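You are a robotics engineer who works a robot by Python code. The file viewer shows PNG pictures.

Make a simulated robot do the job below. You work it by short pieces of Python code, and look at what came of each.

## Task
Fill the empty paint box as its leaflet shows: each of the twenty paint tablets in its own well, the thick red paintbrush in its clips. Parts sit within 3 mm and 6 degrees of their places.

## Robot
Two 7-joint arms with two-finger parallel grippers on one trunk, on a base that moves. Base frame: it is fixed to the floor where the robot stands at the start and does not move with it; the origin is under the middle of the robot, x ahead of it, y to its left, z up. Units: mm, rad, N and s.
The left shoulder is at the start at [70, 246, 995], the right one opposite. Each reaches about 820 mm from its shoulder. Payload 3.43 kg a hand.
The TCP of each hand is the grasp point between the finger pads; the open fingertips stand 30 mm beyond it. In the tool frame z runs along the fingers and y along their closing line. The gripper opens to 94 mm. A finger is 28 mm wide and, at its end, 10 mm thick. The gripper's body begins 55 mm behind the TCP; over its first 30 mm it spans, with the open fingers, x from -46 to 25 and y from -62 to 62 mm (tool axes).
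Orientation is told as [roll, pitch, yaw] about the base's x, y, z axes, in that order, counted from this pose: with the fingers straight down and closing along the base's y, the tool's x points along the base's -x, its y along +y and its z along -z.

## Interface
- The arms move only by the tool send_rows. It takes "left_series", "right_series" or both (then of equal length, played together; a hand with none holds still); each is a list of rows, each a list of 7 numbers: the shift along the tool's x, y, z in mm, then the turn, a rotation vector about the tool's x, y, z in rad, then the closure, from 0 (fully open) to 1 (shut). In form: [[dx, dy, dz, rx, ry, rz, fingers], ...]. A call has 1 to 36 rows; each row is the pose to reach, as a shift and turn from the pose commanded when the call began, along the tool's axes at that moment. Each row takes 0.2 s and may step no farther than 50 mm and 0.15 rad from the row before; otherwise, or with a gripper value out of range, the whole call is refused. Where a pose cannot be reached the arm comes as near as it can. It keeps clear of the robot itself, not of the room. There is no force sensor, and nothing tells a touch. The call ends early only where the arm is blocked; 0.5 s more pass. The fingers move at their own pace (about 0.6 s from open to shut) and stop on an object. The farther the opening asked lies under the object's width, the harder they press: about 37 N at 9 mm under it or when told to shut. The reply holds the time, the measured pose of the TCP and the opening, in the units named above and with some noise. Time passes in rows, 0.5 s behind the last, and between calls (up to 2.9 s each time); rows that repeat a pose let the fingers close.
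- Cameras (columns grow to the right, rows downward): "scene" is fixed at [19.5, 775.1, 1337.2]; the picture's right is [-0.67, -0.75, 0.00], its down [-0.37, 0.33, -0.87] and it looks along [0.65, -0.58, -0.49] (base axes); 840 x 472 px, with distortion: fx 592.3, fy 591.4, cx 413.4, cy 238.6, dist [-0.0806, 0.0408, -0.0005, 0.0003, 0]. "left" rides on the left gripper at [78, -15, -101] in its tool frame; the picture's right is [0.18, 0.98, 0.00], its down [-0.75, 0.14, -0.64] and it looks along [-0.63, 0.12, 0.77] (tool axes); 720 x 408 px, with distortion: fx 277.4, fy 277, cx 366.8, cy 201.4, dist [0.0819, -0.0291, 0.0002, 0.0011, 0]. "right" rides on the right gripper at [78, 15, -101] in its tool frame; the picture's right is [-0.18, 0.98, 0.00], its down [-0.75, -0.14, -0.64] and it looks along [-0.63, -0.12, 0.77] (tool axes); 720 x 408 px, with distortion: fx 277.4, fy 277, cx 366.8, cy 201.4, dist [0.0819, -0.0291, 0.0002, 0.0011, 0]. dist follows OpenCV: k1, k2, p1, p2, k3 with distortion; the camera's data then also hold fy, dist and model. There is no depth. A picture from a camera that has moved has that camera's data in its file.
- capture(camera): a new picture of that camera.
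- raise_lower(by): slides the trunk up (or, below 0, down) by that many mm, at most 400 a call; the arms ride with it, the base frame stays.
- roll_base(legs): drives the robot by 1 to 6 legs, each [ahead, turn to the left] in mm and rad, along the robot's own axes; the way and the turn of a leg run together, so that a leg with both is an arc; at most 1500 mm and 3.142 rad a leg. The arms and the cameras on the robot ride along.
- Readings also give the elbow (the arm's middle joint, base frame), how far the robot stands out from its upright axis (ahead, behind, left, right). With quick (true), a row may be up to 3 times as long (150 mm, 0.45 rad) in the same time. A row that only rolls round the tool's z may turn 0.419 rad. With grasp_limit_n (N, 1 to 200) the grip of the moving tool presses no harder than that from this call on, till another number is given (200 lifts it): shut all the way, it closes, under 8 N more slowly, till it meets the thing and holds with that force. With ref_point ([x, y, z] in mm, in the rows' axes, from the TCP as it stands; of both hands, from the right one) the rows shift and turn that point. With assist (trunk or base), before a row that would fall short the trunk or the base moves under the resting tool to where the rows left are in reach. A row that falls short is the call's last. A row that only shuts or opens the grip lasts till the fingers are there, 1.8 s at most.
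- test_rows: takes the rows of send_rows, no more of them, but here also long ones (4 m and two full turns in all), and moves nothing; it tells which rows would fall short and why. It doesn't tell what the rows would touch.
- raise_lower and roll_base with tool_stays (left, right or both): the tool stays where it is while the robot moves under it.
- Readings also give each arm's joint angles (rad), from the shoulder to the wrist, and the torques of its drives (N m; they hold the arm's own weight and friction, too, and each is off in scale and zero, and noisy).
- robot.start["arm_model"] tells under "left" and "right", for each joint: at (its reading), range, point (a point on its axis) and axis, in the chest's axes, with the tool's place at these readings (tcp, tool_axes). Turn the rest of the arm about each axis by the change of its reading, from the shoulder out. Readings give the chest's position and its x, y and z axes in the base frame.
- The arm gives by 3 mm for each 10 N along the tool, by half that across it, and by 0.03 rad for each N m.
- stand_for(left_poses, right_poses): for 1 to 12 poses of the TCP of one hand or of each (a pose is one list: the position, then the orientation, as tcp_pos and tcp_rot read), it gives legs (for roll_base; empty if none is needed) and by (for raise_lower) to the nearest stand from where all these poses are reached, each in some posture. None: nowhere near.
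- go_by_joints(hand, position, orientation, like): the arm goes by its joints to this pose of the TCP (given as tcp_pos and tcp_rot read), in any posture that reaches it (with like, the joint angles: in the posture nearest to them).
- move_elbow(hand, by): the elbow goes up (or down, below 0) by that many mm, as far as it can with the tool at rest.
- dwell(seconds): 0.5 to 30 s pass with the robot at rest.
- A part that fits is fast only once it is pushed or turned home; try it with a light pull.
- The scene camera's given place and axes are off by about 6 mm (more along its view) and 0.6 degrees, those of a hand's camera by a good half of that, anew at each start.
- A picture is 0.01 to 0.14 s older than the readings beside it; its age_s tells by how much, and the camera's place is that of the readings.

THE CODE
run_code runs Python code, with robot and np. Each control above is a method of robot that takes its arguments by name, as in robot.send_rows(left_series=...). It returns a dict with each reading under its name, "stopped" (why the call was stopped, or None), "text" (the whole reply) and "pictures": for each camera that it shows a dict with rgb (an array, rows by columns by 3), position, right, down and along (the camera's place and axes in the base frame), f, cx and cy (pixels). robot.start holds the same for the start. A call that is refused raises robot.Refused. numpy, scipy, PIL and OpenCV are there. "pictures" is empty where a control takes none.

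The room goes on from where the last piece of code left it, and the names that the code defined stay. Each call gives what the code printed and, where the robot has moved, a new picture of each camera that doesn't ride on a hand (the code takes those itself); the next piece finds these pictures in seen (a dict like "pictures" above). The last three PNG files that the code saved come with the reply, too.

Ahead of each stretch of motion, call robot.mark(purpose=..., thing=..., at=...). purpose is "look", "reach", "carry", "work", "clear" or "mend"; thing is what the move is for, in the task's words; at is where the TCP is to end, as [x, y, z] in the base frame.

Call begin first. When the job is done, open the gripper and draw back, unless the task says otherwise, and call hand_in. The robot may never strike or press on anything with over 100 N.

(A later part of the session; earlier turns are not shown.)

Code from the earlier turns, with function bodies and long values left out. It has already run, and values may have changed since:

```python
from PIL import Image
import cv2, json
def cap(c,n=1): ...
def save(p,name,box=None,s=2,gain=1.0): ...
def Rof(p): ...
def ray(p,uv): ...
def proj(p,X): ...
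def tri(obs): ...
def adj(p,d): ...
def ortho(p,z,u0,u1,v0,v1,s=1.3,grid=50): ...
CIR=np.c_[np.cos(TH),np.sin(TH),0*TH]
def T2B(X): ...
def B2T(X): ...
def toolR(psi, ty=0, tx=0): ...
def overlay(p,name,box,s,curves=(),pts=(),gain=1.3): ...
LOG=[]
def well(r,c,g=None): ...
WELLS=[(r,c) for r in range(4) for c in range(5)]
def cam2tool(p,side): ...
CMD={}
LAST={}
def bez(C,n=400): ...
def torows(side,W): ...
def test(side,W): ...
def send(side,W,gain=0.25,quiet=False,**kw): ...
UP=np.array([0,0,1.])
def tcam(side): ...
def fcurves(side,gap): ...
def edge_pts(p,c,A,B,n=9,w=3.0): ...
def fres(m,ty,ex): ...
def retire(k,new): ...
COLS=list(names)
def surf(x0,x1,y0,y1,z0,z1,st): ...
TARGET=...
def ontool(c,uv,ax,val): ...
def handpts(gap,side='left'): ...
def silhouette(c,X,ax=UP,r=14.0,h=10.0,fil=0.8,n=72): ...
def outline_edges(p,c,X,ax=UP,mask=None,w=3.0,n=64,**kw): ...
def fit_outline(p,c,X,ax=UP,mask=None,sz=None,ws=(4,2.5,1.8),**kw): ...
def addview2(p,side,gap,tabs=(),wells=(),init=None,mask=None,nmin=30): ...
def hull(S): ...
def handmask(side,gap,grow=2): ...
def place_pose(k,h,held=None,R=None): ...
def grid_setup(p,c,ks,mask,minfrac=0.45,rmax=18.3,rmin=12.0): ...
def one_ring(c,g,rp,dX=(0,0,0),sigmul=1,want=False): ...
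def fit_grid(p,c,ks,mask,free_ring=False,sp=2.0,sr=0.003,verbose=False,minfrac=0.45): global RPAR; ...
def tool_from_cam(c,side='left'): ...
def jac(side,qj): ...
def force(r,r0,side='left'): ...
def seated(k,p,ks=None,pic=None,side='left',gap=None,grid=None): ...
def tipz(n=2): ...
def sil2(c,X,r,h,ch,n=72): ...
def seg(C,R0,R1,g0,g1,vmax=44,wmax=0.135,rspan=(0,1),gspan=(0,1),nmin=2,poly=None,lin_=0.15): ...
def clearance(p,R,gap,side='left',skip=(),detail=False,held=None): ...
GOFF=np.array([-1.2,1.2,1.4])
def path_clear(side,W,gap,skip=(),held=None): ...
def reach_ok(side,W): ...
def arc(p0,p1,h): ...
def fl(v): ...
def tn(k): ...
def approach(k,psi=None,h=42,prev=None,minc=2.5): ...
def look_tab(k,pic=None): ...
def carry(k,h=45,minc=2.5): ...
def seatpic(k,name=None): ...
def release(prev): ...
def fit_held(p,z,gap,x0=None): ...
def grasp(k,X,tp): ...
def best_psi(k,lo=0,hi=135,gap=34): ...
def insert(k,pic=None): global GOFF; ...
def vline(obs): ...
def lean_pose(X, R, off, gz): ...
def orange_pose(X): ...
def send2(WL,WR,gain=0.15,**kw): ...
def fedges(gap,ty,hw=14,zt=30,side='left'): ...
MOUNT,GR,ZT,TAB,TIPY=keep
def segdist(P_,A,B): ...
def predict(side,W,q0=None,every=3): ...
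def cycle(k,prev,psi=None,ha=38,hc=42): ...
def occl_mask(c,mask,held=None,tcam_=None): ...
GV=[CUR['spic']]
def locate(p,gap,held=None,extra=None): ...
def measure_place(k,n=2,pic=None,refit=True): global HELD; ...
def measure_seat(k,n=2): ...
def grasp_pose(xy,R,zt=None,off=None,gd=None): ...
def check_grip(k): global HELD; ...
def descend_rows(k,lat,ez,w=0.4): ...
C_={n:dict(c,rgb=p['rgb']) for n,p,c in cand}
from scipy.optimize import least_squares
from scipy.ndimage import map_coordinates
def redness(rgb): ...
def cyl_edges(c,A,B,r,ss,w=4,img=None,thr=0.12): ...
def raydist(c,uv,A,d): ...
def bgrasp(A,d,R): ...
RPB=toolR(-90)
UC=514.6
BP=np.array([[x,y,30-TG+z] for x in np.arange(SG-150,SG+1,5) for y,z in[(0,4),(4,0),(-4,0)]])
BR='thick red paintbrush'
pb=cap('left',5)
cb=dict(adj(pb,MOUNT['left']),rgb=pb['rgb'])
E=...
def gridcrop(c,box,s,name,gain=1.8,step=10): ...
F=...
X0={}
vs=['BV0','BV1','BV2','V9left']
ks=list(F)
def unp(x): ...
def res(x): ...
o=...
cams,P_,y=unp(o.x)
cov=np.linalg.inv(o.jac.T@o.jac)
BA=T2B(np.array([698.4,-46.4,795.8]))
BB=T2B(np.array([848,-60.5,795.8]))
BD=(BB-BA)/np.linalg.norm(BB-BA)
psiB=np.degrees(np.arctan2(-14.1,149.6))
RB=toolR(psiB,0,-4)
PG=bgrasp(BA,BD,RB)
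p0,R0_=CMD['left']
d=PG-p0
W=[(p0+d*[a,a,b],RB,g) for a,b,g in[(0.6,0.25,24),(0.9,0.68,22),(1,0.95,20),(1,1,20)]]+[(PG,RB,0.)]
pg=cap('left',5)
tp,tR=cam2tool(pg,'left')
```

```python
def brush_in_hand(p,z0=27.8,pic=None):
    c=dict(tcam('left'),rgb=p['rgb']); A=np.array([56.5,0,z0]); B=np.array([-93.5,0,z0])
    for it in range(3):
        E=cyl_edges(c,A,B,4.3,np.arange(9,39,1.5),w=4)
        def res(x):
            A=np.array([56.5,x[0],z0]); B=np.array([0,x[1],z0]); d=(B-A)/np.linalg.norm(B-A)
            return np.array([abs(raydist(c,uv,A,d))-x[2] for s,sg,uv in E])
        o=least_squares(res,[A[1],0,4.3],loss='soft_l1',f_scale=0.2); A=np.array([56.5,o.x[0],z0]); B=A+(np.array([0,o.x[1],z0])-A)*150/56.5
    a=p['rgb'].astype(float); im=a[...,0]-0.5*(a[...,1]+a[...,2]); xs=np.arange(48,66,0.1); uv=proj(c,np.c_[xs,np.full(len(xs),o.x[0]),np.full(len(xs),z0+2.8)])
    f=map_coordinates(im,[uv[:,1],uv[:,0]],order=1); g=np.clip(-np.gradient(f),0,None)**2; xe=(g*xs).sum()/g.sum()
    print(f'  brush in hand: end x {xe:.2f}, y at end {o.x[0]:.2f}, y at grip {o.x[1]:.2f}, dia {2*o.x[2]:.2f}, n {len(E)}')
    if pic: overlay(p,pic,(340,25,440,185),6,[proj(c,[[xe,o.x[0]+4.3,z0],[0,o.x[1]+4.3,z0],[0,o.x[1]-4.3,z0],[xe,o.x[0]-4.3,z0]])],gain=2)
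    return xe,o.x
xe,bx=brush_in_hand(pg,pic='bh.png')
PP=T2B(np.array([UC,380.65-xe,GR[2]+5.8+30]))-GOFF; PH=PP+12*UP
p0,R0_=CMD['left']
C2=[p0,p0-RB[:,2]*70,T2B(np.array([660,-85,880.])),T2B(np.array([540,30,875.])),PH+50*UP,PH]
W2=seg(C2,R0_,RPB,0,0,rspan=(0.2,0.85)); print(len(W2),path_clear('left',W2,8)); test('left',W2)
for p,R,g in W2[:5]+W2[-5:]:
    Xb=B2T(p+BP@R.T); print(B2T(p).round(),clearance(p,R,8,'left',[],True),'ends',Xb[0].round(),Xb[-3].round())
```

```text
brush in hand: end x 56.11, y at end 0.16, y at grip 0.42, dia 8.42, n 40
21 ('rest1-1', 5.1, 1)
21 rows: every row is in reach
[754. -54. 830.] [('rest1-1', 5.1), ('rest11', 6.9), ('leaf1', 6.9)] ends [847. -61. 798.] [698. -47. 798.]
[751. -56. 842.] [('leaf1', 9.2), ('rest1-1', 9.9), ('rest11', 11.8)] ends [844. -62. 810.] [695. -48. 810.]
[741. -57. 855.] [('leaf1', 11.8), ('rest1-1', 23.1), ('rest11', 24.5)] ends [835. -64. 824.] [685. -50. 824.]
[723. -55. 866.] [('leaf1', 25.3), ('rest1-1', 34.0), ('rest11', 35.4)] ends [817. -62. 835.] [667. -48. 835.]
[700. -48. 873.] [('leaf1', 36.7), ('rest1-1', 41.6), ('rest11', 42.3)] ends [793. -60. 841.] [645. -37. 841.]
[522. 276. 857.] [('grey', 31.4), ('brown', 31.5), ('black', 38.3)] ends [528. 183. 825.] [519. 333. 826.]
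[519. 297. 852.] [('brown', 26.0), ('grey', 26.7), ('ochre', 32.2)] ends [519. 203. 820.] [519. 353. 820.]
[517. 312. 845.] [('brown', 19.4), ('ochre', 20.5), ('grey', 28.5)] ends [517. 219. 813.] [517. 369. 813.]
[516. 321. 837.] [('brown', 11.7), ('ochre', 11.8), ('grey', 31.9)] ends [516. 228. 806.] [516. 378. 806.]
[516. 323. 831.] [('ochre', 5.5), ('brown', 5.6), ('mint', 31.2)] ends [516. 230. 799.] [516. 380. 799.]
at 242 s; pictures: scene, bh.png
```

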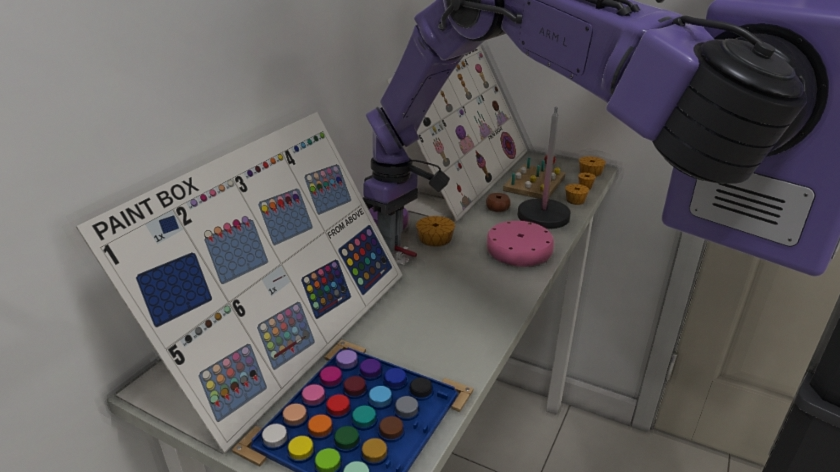

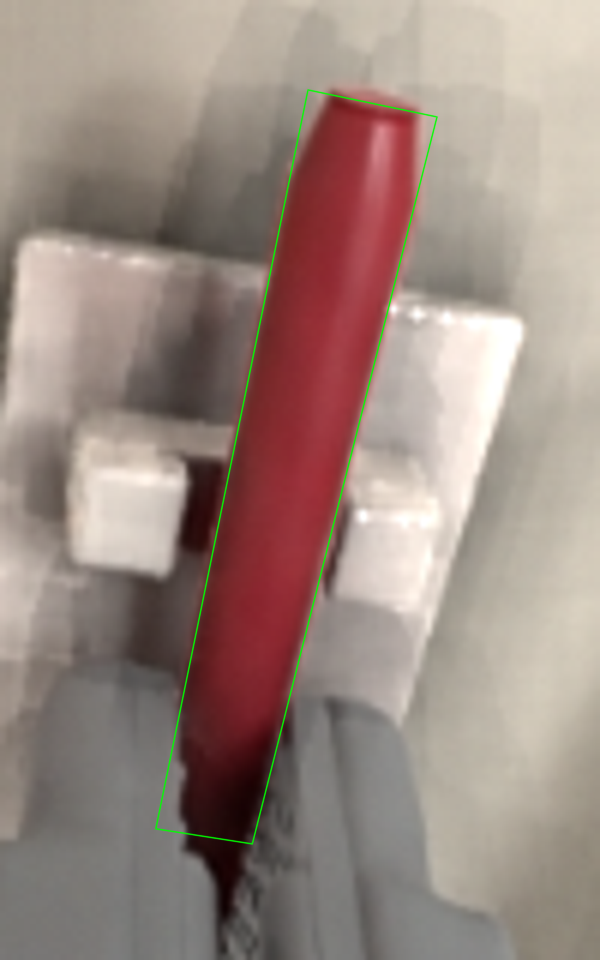

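```python
f9=lambda x,y:(545+x/9-0.5,70+y/9-0.5); f2=lambda x,y:(x/2-0.5,y/2-0.5)
obs={(3,4):f9(292,428),(3,3):f9(632,445),(3,2):f9(965,458),(3,1):f9(1280,472),(2,4):f2(1176,305),(2,3):f2(1255,308),(2,2):f2(1332,311),(2,1):f2(1405,314),(1,4):f2(1201,385),(1,3):f2(1283,387),(1,2):f2(1363,389),(0,4):f2(1229,472),(0,3):f2(1316,473),(0,2):f2(1399,474)}
def und(uv):
    d=Rof(cb)@ray(cb,np.array(uv))[0]; return d[:2]/d[2]
src=np.array([und(v) for v in obs.values()]); dst=np.array([B2T(well(*k))[:2] for k in obs])
H,_=cv2.findHomography(src,dst); hp=lambda uv:cv2.perspectiveTransform(np.array([[und(uv)]]),H)[0,0]
print(np.abs(np.array([hp(v) for v in obs.values()])-dst).max())
for n,uv in dict(tip=(228,203),end=(1472,275),stopR=(192,197),stopL=(1503,276),c2a=(685,172),c2b=(723,274),c1a=(1214,206),c1b=(1258,308),ferr=(620,220)).items(): print(n,hp(f9(*uv)))
```

```text
0.5497944659452969
tip [514.62 229.26]
end [515.23 380.58]
stopR [514.03 225.26]
stopL [515.05 384.82]
c2a [507.35 284.97]
c2b [521.12 284.98]
c1a [507.88 350.16]
c1b [521.85 349.85]
ferr [514.44 274.97]
at 242 s; pictures: none, as the robot has not moved
```

```python
robot.mark(purpose='carry',thing=BR,at=fl(PP))
r=send('left',W2,gain=0.15)
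ph=cap('left',5); save(ph,'b_hov.png'); xe,bx=brush_in_hand(ph)
c2,q,gs=locate(ph,r['left_finger_gap']); tp,tR=tool_from_cam(c2); print(len(gs),'camfix',c2['position']-q['position'],GOFF)
print('tcp',B2T(tp),'end',B2T(tp+tR@[xe,bx[0],27.8]),'mid',B2T(tp+tR@[0,bx[1],27.8]),'tip',B2T(tp+tR@[xe-151,0.5,27.8]))
```

```text
t=247.1 n=21 T=[516.39 321.   830.5 ] dp=[ 1.5  -1.99 -0.72] dr=[-0.76  5.04  2.59] gap=7.5 q=[ 2.66  0.72 -0.67  2.27 -1.31 -0.21 -0.83] elb=[ 449.  339. 1349.] chz=1178.9
  brush in hand: end x 56.42, y at end 0.06, y at grip -0.10, dia 8.87, n 40
17 camfix [-2.02  3.18  1.47] [-1.38  0.74  0.91]
tcp [514.65 324.15 832.56] end [514.41 380.46 804.53] mid [514.33 324.04 804.76] tip [515.07 229.46 805.14]
at 247 s; pictures: scene, b_hov.png
```

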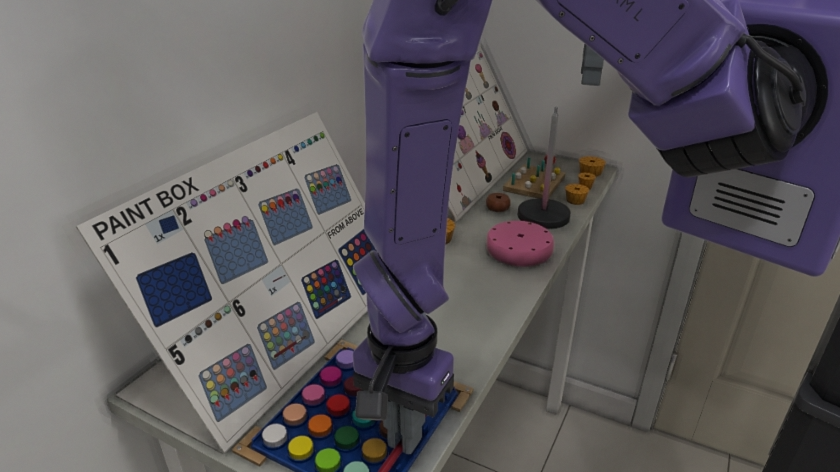

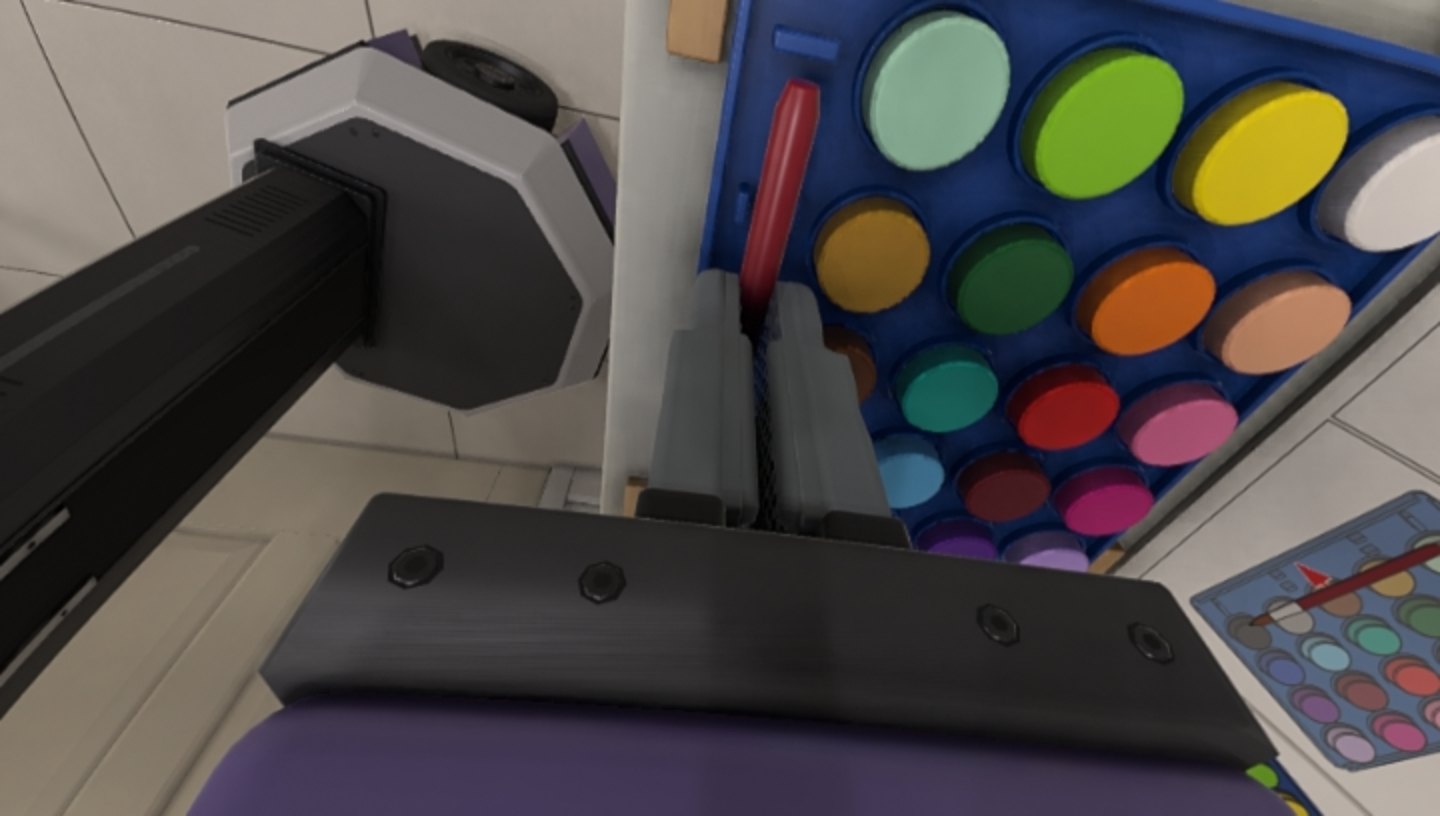

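```python
def rect(c,u0,u1,v0,v1,z): return proj(c,[T2B(np.array([u,v,z])) for u,v in[(u0,v0),(u1,v0),(u1,v1),(u0,v1)]])
def boxcurves(c):
    z=GR[2]+7.3
    return [rect(c,507,509.3,347,354,z),rect(c,519.85,522.15,347,354,z),rect(c,507,509.3,281.8,289,z),rect(c,519.85,522.15,281.8,289,z),rect(c,507.7,521.4,383.3,386.3,z),rect(c,507.7,521.4,224,227,z)]
overlay(ph,'bh.png',(330,0,520,170),6,boxcurves(c2)+[proj(c2,well(3,j)+CIR*12.8+12.3*UP) for j in(0,1)],gain=2)
```

```text
at 247 s; pictures: bh.png
```

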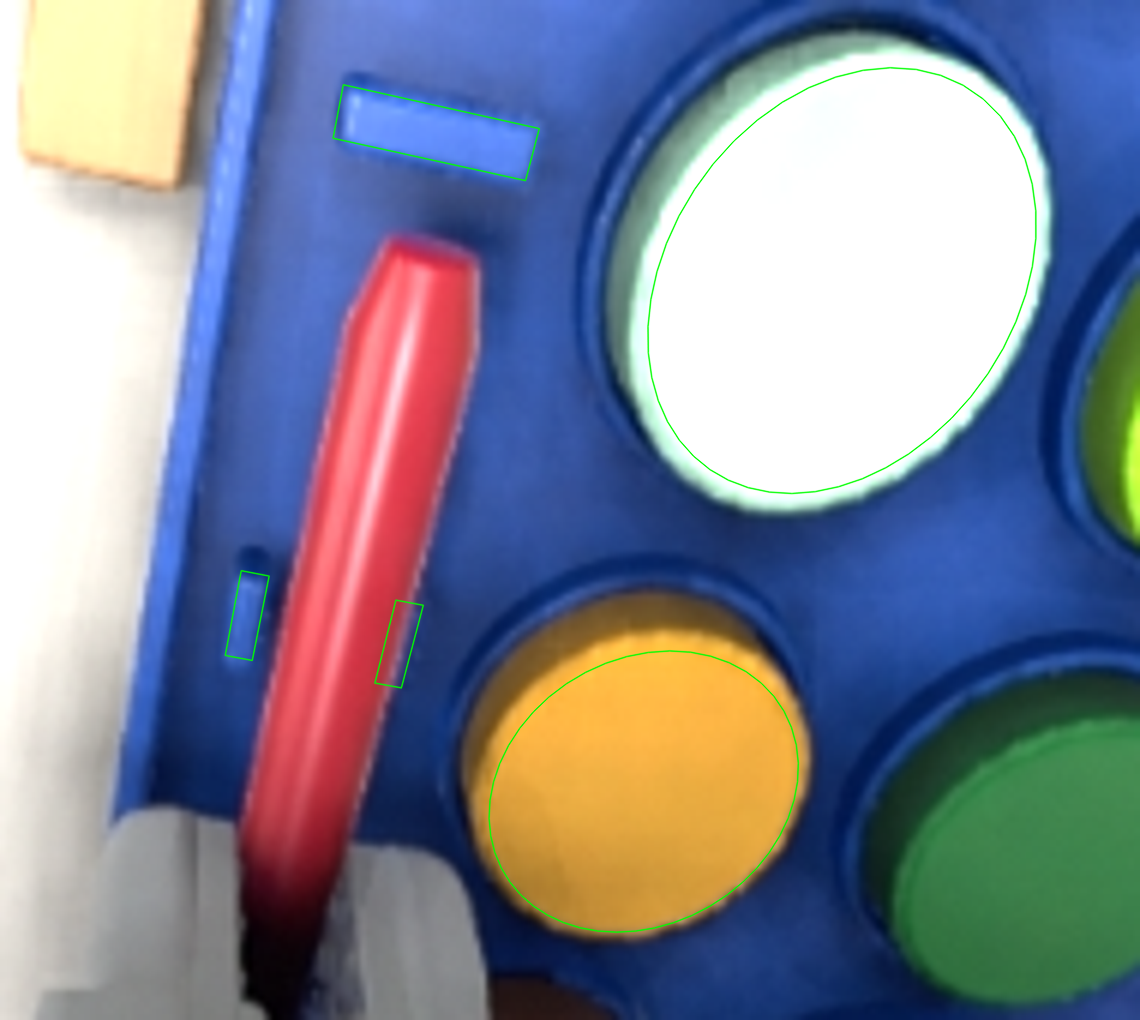

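```python
p0,R0_=CMD['left']; tr=cam2tool(ph,'left')[0]-p0
tgt=T2B(np.array([514.75,324.3,GR[2]+5.7+30])); d=tgt-tp+0.6*tr; print(B2T(tr),B2T(d))
W=[(p0+d*[a,a,b],R0_,0.) for a,b in[(0.8,0.2),(1,0.55),(1,0.85),(1,1)]]
r=send('left',W,gain=0)
def bmeasure(name):
    p=cap('left',5); xe,bx=brush_in_hand(p)
    c2,q,gs=locate(p,LAST['left']['left_finger_gap']); tp,tR=tool_from_cam(c2); print(len(gs),'camfix',c2['position']-q['position'])
    print('tcp',B2T(tp),'end',B2T(tp+tR@[xe,bx[0],27.8]),'mid',B2T(tp+tR@[0,bx[1],27.8]),'tip',B2T(tp+tR@[xe-151,0.2,27.8]),'F',force(LOG[-1],LOG[-2]))
    overlay(p,name,(325,10,485,200),5,boxcurves(c2),gain=2); return p,c2,tp,tR
pl,c2,tp,tR=bmeasure('bh.png')
```

```text
[ 0.11 -2.25 -0.19] [  0.17  -1.2  -12.64]
t=248.3 n=4 T=[516.64 321.12 819.4 ] dp=[ 0.91 -0.42  0.92] dr=[-0.64  4.29  0.2 ] gap=7.5 q=[ 2.55  0.7  -0.63  2.25 -1.38 -0.13 -0.77] elb=[ 470.  331. 1340.] chz=1178.9
  brush in hand: end x 56.36, y at end 0.07, y at grip -0.11, dia 8.80, n 40
17 camfix [-2.5   3.93  1.87]
tcp [514.42 323.57 820.69] end [514.24 379.83 792.71] mid [514.09 323.48 792.89] tip [514.43 228.84 793.2 ] F [ 0.09 -0.47  0.63]
at 248 s; pictures: scene, bh.png
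```

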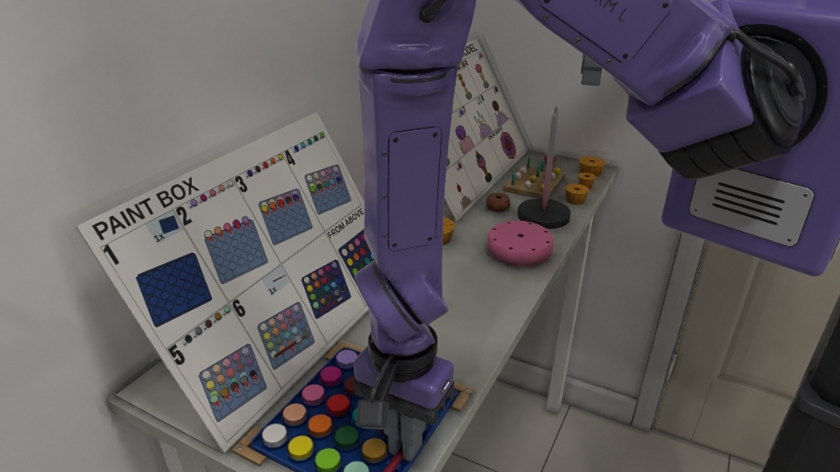

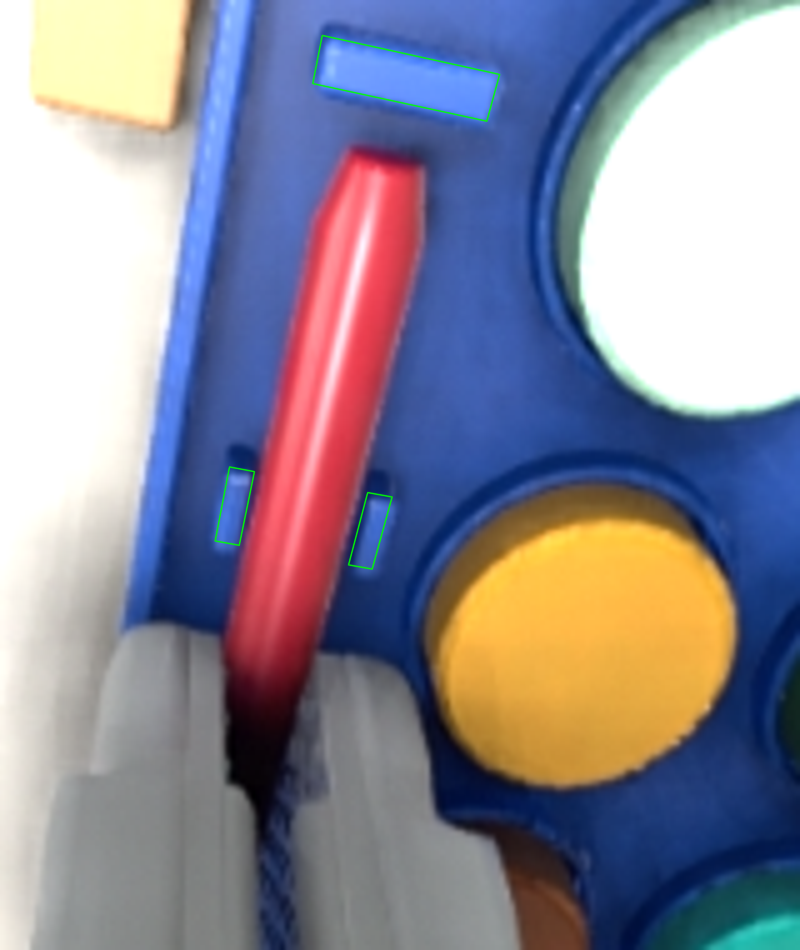

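```python
p0,R0_=CMD['left']; d=T2B(np.array([0.6,0.6,0]))-2.6*UP
r=send('left',[(p0+d*[1,1,0.55],R0_,0.),(p0+d,R0_,0.)],gain=0)
pl,c2,tp,tR=bmeasure('bh.png')
```

```text
t=248.9 n=2 T=[516.31 321.98 818.3 ] dp=[-0.05 -0.49  2.42] dr=[-0.65  4.29  3.2 ] gap=7.5 q=[ 2.55  0.7  -0.63  2.25 -1.38 -0.13 -0.77] elb=[ 464.  329. 1340.] chz=1178.9
  brush in hand: end x 56.31, y at end 0.07, y at grip -0.10, dia 8.81, n 40
15 camfix [-1.72  2.75  7.5 ]
tcp [515.89 323.32 826.97] end [515.7  379.45 798.8 ] mid [515.73 323.14 799.17] tip [516.38 228.45 799.78] F [-0.16  0.02 10.4 ]
at 249 s; pictures: scene, bh.png
```

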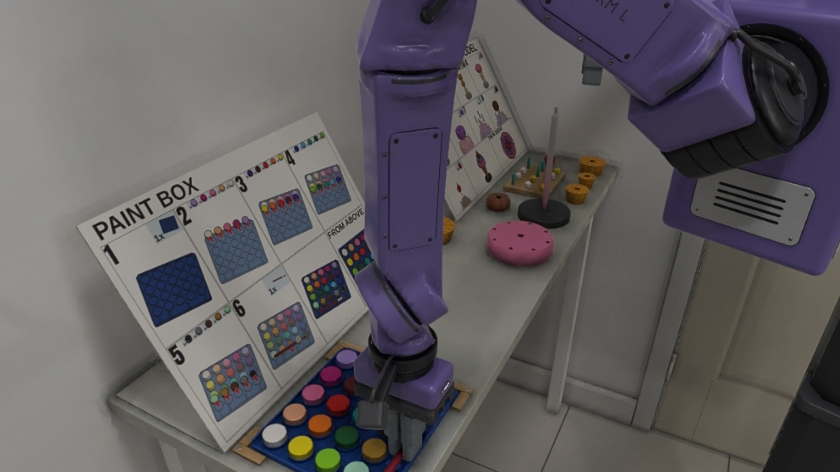

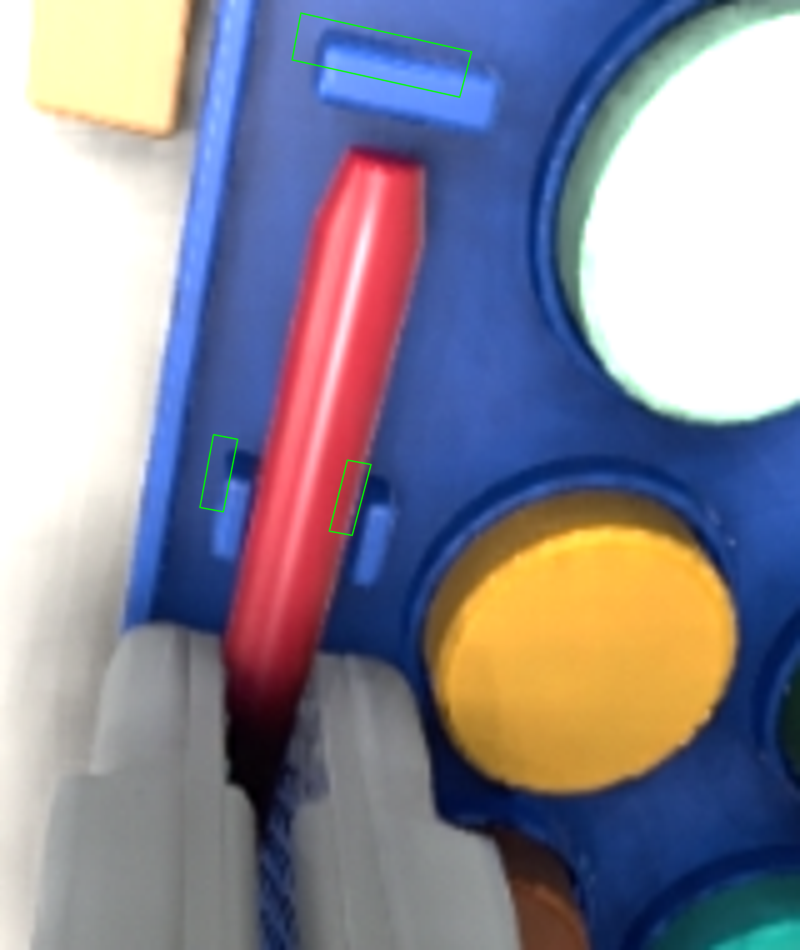

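```python
GV.pop(); GOFF=np.array([-2.2,3.4,1.6])
pl,c2,tp,tR=bmeasure('bh.png')
ps=cap('scene',5); overlay(ps,'sc.png',(330,380,470,472),7,[],gain=1.8)
```

```text
brush in hand: end x 56.30, y at end 0.07, y at grip -0.10, dia 8.81, n 40
14 camfix [-2.33  2.98  1.02]
tcp [514.44 323.96 820.14] end [514.24 380.16 792.14] mid [514.08 323.86 792.35] tip [514.39 229.16 792.69] F [-0.16  0.02 10.4 ]
at 249 s; pictures: bh.png, sc.png
```

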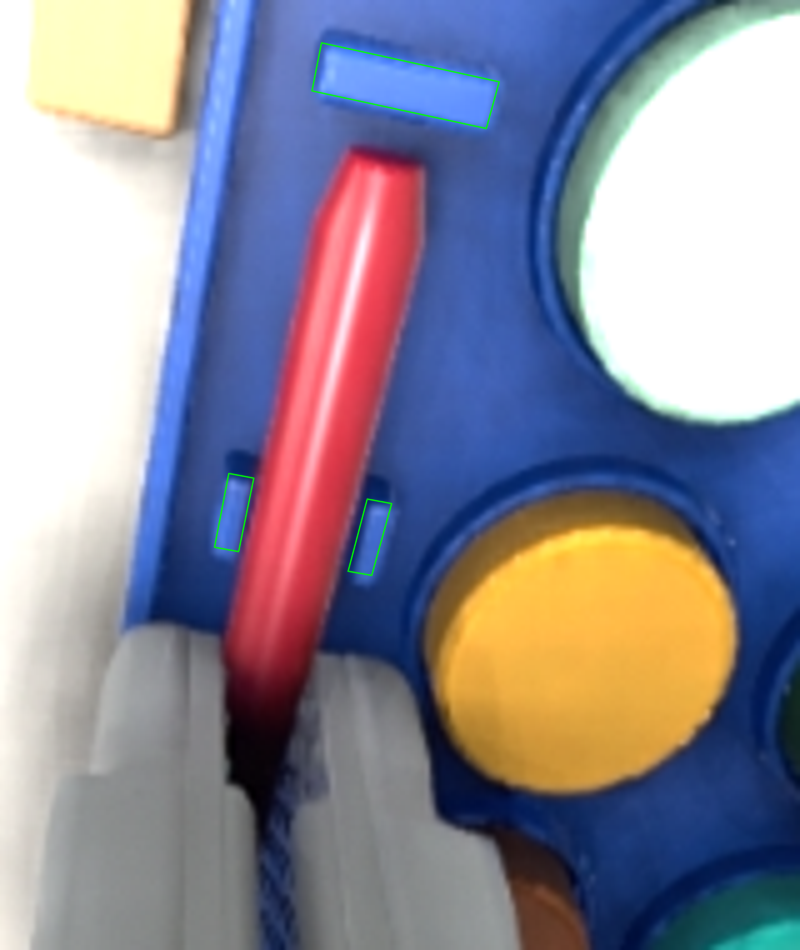

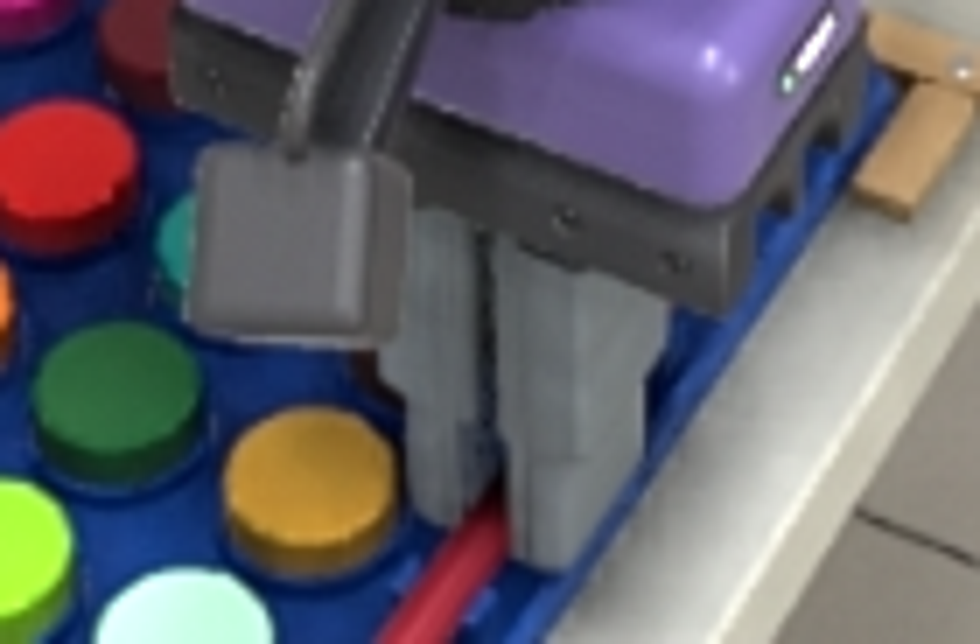

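```python
p0,R0_=CMD['left']; p1=p0+2.4*UP+T2B(np.array([-0.2,0.2,0]))
robot.mark(purpose='carry',thing=BR,at=fl(p1))
r=send('left',[(p1,R0_,0.),(p1,R0_,11.5)],gain=0)
pr=cap('left',5); c2,q,gs=locate(pr,r['left_finger_gap']); tp,tR=tool_from_cam(c2); print(len(gs),'camfix',c2['position']-q['position'],B2T(tp),force(LOG[-1],LOG[-3]))
def brush_in_box(p,c,ss=np.arange(9,39,1.5),z0=None):
    c=dict(c,rgb=p['rgb']); z0=GR[2]+4.5 if z0 is None else z0; x=[514.5,514.5,4.4]
    un=lambda x:(T2B(np.array([380.5,0,0])*0+[x[0],380.5,z0]),T2B(np.array([x[1],300,z0])))
    for it in range(3):
        A,B=un(x); E=cyl_edges(c,A,B,x[2],ss)
        def res(x):
            A,B=un(x); d=(B-A)/np.linalg.norm(B-A); return np.array([abs(raydist(c,uv,A,d))-x[2] for s,sg,uv in E])
        x=least_squares(res,x,loss='soft_l1',f_scale=0.2).x
    a=p['rgb'].astype(float); im=a[...,0]-0.5*(a[...,1]+a[...,2]); vs=np.arange(374,385,0.1); uv=proj(c,[T2B(np.array([x[0],v,z0+2.8])) for v in vs])
    f=map_coordinates(im,[uv[:,1],uv[:,0]],order=1); g=np.clip(-np.gradient(f),0,None)**2; ve=(g*vs).sum()/g.sum()
    print(f'  in box at z {z0:.1f}: u end {x[0]:.2f} u at v300 {x[1]:.2f} dia {2*x[2]:.2f} v end {ve:.2f} n {len(E)}'); return x,ve
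brush_in_box(pl,GV[-2][1],z0=792.2); brush_in_box(pr,c2,z0=792.2); brush_in_box(pr,c2)
overlay(pr,'bh.png',(325,10,485,200),5,boxcurves(c2),gain=2)
ps2=cap('scene',5); overlay(ps2,'sc.png',(330,380,470,472),7,[],gain=1.8)
```

```text
t=249.6 n=2 T=[516.38 322.17 818.5 ] dp=[ 0.2  -0.41  0.22] dr=[-0.65  4.29  3.2 ] gap=11.0 q=[ 2.56  0.71 -0.63  2.25 -1.37 -0.14 -0.78] elb=[ 467.  334. 1339.] chz=1179.5
15 camfix [-0.83  3.26  0.93] [516.13 323.93 820.28] [ 0.14 -1.16  5.1 ]
  in box at z 792.2: u end 514.23 u at v300 514.05 dia 8.82 v end 381.02 n 40
  in box at z 792.2: u end 514.94 u at v300 514.73 dia 8.56 v end 381.27 n 40
  in box at z 788.8: u end 515.35 u at v300 515.16 dia 8.80 v end 380.73 n 40
at 250 s; pictures: scene, bh.png, sc.png
```

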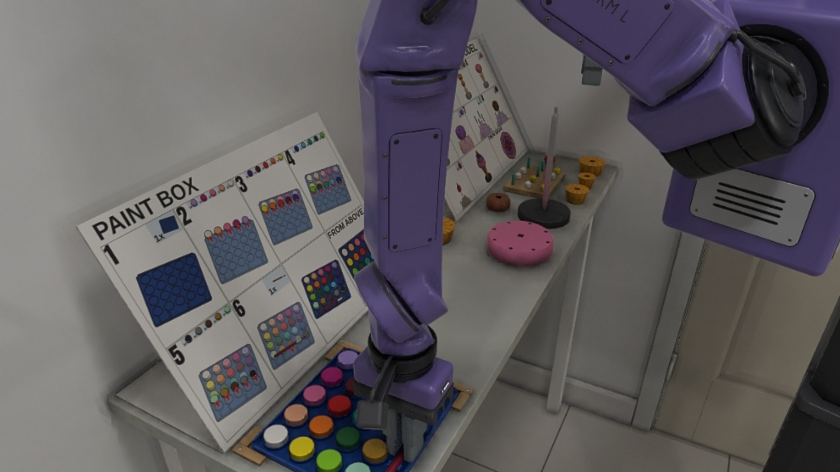

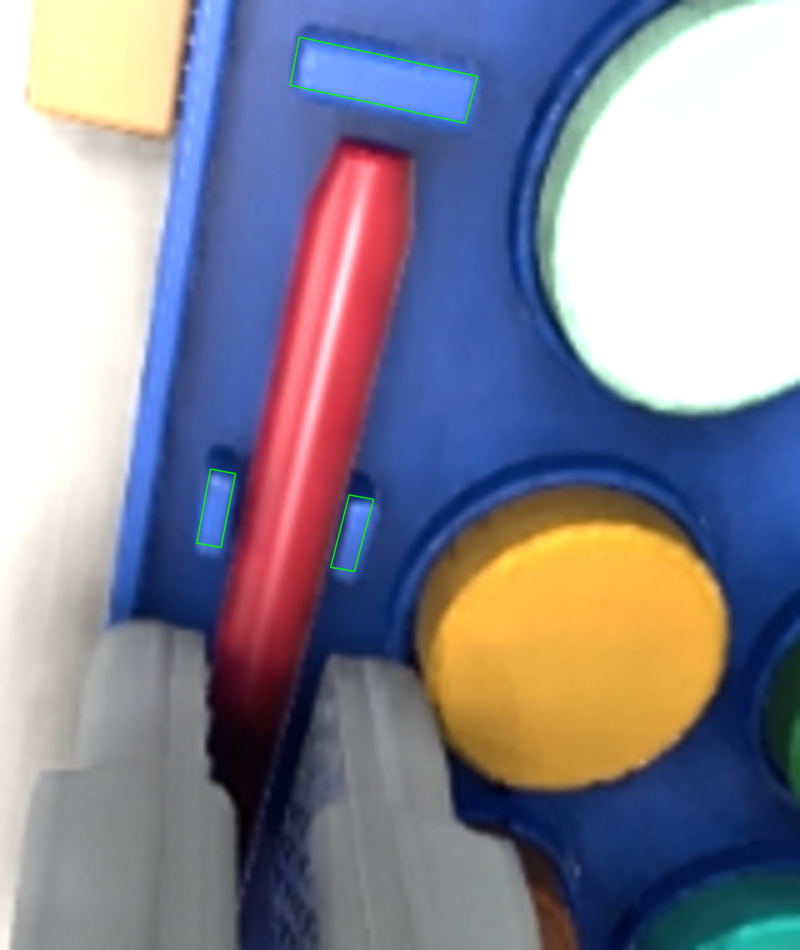

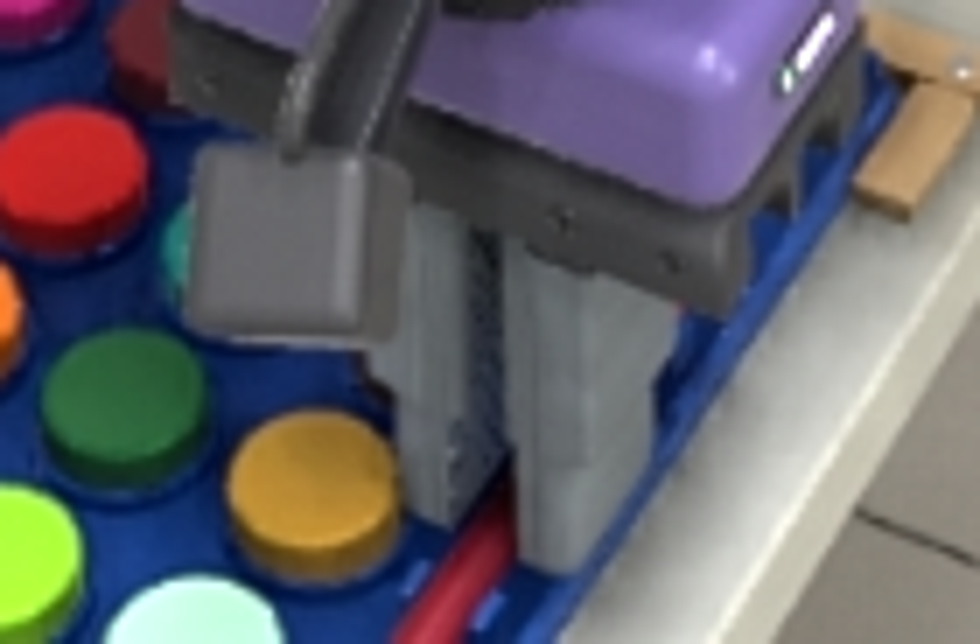

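```python
p0,R0_=CMD['left']; tr=cam2tool(pr,'left')[0]-p0
top=T2B(np.array([515.0,323.9,GR[2]+9+30])); pc=p0+(top-tp)+0.6*tr   # fingertips just touching the handle's top
print(B2T(pc-p0))
robot.mark(purpose='work',thing=BR,at=fl(pc))
up=pc+3.0*UP
W=[(p0+3.5*UP,R0_,11.5),(up,R0_,10.5),(up,R0_,0.),(pc,R0_,0.),(pc-3.5*UP,R0_,0.)]
r=send('left',W,gain=0); CMD['left']=[pc-3.5*UP,R0_]
pp=cap('left',5); c2,q,gs=locate(pp,r['left_finger_gap']); tp,tR=tool_from_cam(c2); print(len(gs),'camfix',c2['position']-q['position'],B2T(tp),'tip above floor',tp[2]-30-GR[2],force(LOG[-1],LOG[-4]))
brush_in_box(pp,c2)
overlay(pp,'bh.png',(325,10,485,200),5,boxcurves(c2),gain=2)
```

```text
[-1.02 -0.96  3.54]
t=251.6 n=5 T=[515.39 321.46 821.5 ] dp=[ 0.14 -0.16  3.18] dr=[0.04 2.41 2.2 ] gap=0.1 q=[ 2.57  0.7  -0.64  2.26 -1.36 -0.13 -0.78] elb=[ 468.  334. 1345.] chz=1178.9
17 camfix [-1.02  2.11  0.68] [513.74 323.71 824.08] tip above floor 9.743437417995665 [-0.95  4.93 15.71]
  in box at z 788.8: u end 514.96 u at v300 514.94 dia 8.80 v end 380.73 n 40
at 252 s; pictures: scene, bh.png
```

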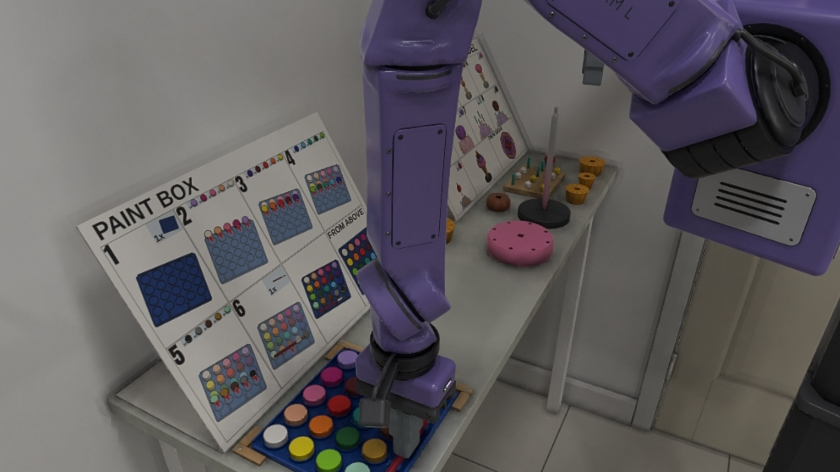

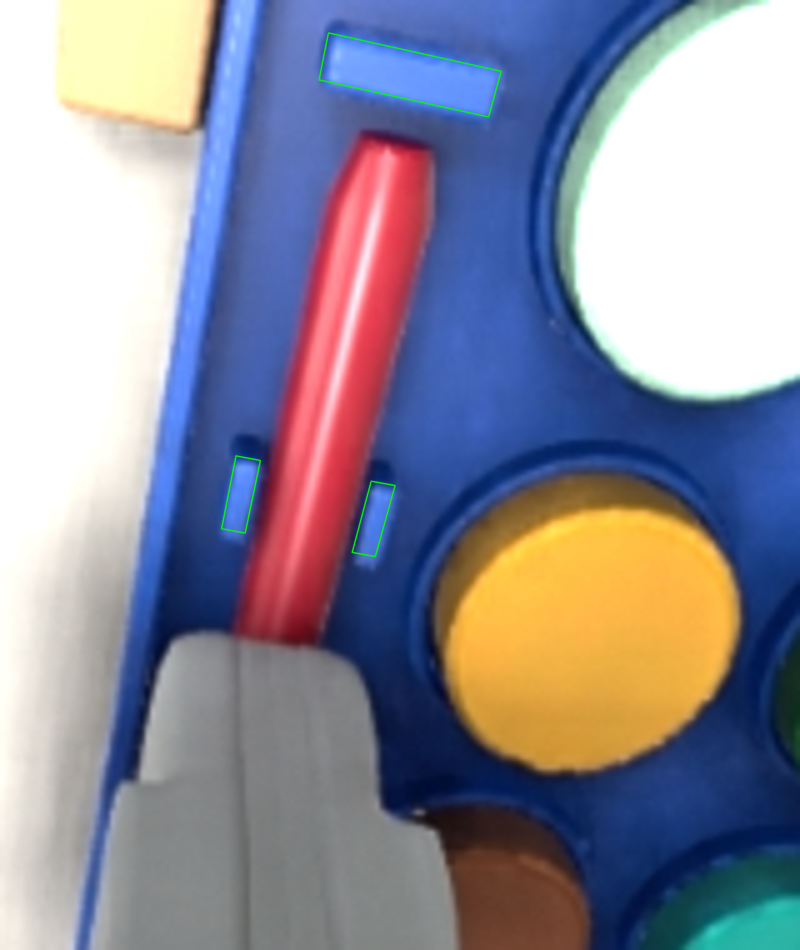

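```python
p0,R0_=CMD['left']; pe=T2B(np.array([545,350,995.]))
W=seg([p0,p0+70*UP,pe-40*UP,pe],R0_,R0_,0,94,gspan=(0.35,0.9))
for p,R,g in W: print(B2T(p).round(),round(g),clearance(p,R,g,'left',[],True))
reach_ok('left',W); Q=predict('left',W,every=2)
robot.mark(purpose='clear',thing=BR,at=fl(pe))
r=send('left',W,gain=0)
pf=cap('left',6); save(pf,'final_left.png'); sf=cap('scene',6); overlay(sf,'final_scene.png',(225,325,485,472),5,[],gain=1.6)
```

```text
[516. 322. 834.] 0 [('ochre', 10.3), ('brown', 10.7), ('mint', 32.1)]
[520. 326. 867.] 0 [('ochre', 42.0), ('brown', 42.2), ('mint', 49.4)]
[528. 333. 907.] 26 [('ochre', 82.3), ('brown', 82.4), ('mint', 83.7)]
[537. 343. 947.] 54 [('dgreen', 121.9), ('ochre', 122.0), ('lime', 122.2)]
[544. 349. 979.] 83 [('dgreen', 153.9), ('lime', 153.9), ('orange', 154.3)]
[545. 350. 995.] 94 [('dgreen', 169.8), ('lime', 169.8), ('orange', 169.9)]
[516. 322. 834.] [ 2.68  0.73 -0.68  2.28 -1.29 -0.22 -0.85] 0.11 0.0 [ 444.  342. 1352.]
[528. 333. 907.] [ 2.97  0.59 -0.79  2.32 -0.7  -0.43 -1.35] 0.41 0.0 [ 386.  328. 1402.]
[544. 349. 979.] [ 2.97  0.29 -0.82  2.28  0.02 -0.62 -1.9 ] 0.26 0.0 [ 374.  255. 1443.]
[545. 350. 995.] [ 2.97  0.23 -0.83  2.28  0.13 -0.67 -1.96] 0.11 0.0 [ 370.  238. 1449.]
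t=253.1 n=6 T=[543.41 351.23 994.9 ] dp=[-1.91  0.62 -0.1 ] dr=[-3.66 -2.1  -5.8 ] gap=93.5 q=[ 2.96  0.22 -0.85  2.29  0.16 -0.67 -2.  ] elb=[ 373.  239. 1450.] chz=1179.5
at 253 s; pictures: scene, final_left.png, final_scene.png
```

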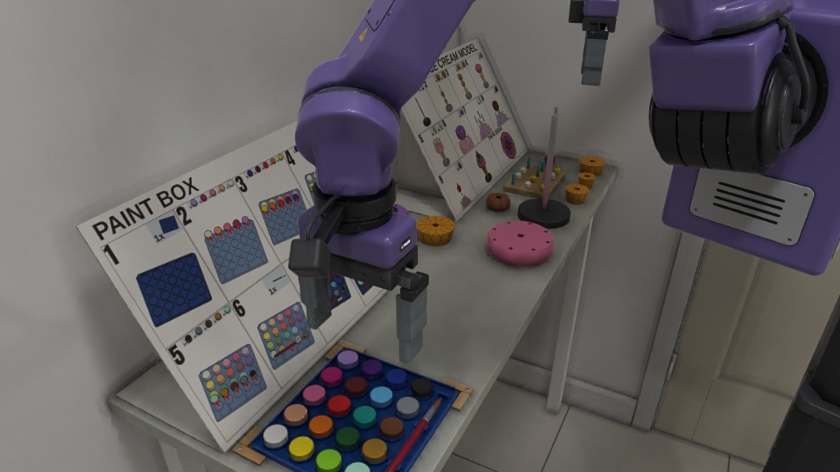

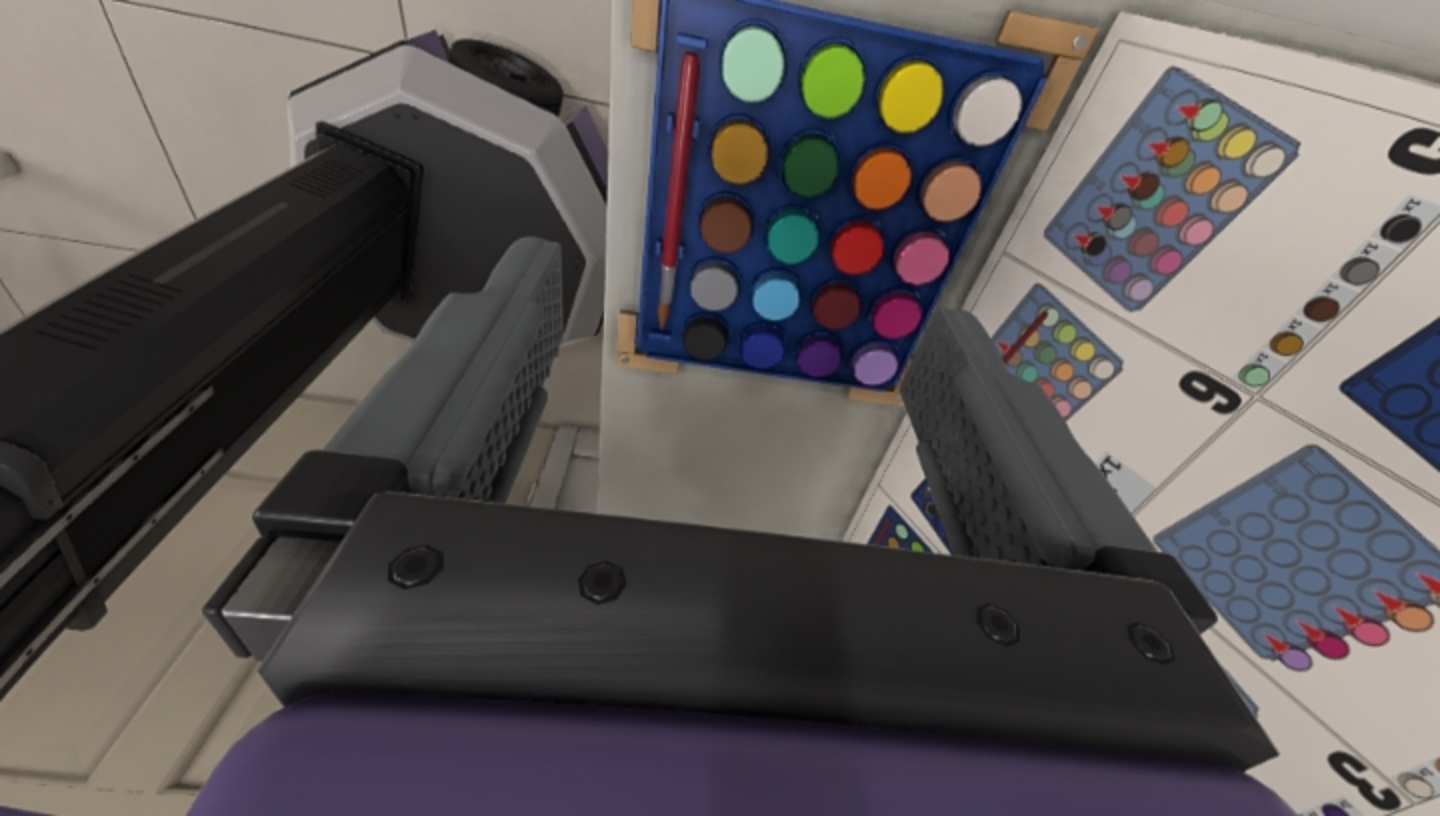

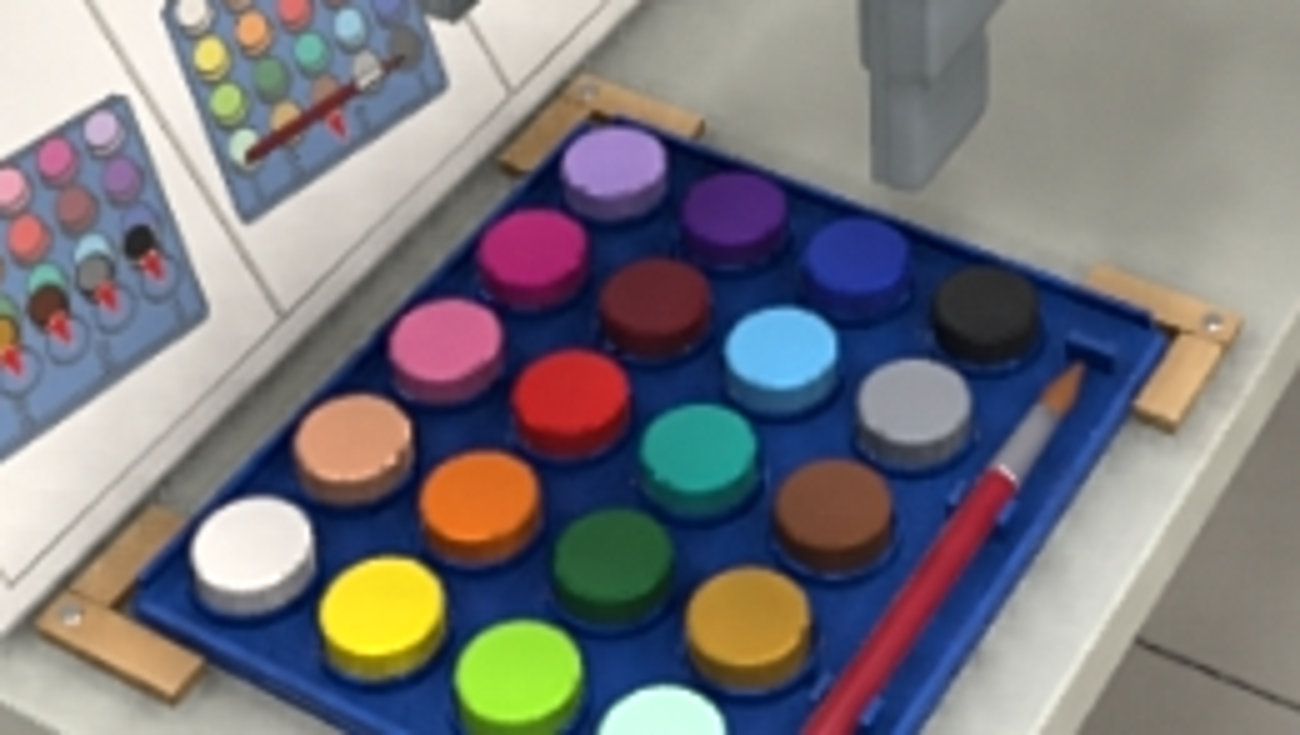

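```python
def top_centres(p,c):
    out={}
    for k in COLS:
        X=well(*TARGET[k])+12.0*UP
        try:
            o=fit_outline(p,c,X-1.0*UP,ws=(3,2,1.5))
            if o is not None: out[k]=(o[0],o[1],o[2])
        except Exception as ex: pass
    return out
cl=adj(pf,MOUNT['left']); cl=dict(cl,position=cl['position']+np.array([-0.5,2.5,1.2]))
cl,_,_,gs=fit_grid(pf,cl,WELLS,occl_mask(cl,handmask('left',93.5,grow=2)),minfrac=0.17,sp=2.5,sr=0.004)
T=top_centres(pf,cl)
D={k:B2T(v[0]-well(*TARGET[k]))[:2] for k,v in T.items()}; m=np.median(list(D.values()),0); print('common',m)
for k in sorted(D,key=lambda k:TARGET[k]): print(TARGET[k],k,(D[k]-m).round(1),round(T[k][1],2),T[k][2])
def draw(c,p,z):
    s=4.2; u1,v1=685,410
    im=ortho(dict(c,rgb=p['rgb']*1.3),z,495,u1,200,v1,s=s,grid=0).copy()
    for k in COLS:
        u,v=B2T(well(*TARGET[k]))[:2]; cv2.circle(im,(int((v1-v)*s*16),int((u1-u)*s*16)),int(14*s*16),(255,255,255),1,cv2.LINE_AA,4)
    return im
cs=adj(sf,MOUNT['scene']); cs=dict(cs,position=cs['position']+np.array([0,0,0]))
Image.fromarray(np.hstack([draw(cl,pf,GR[2]+11.3),draw(cs,sf,GR[2]+10.3)])).save('final_ortho.png')
im=ortho(dict(cl,rgb=pf['rgb']*1.6),GR[2]+4.5,495,535,210,400,s=7,grid=10); Image.fromarray(im).save('final_brush.png')
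```

```text
common [ 0.36 -3.69]
(0, 0) white [0.5 0.7] 0.12 64
(0, 1) peach [0.5 0.2] 0.16 64
(0, 2) pink [ 0.7 -0.2] 0.13 64
(0, 3) magenta [ 0.8 -0.6] 0.1 64
(0, 4) lavender [ 1.  -1.2] 0.08 64
(1, 0) yellow [-0.   0.4] 0.25 64
(1, 1) orange [-0.   0.4] 0.2 64
(1, 2) red [ 0.2 -0.3] 0.1 64
(1, 3) maroon [ 0.1 -0.6] 0.21 64
(1, 4) violet [ 0.  -0.8] 0.29 64
(2, 0) lime [-0.5  0.3] 0.24 64
(2, 1) dgreen [-0.2  0.5] 0.25 64
(2, 2) teal [0.3 0.1] 0.23 64
(2, 3) lblue [-0.2 -1. ] 0.2 64
(2, 4) dblue [-0.5 -0.9] 0.39 64
(3, 0) mint [-0.6 -0. ] 0.28 64
(3, 1) ochre [0.3 0.3] 0.22 64
(3, 2) brown [-0.1  0. ] 0.21 64
(3, 3) grey [-0.5 -0.8] 0.16 64
(3, 4) black [-0.4  3.2] 0.54 64
at 253 s; pictures: final_ortho.png, final_brush.png
```

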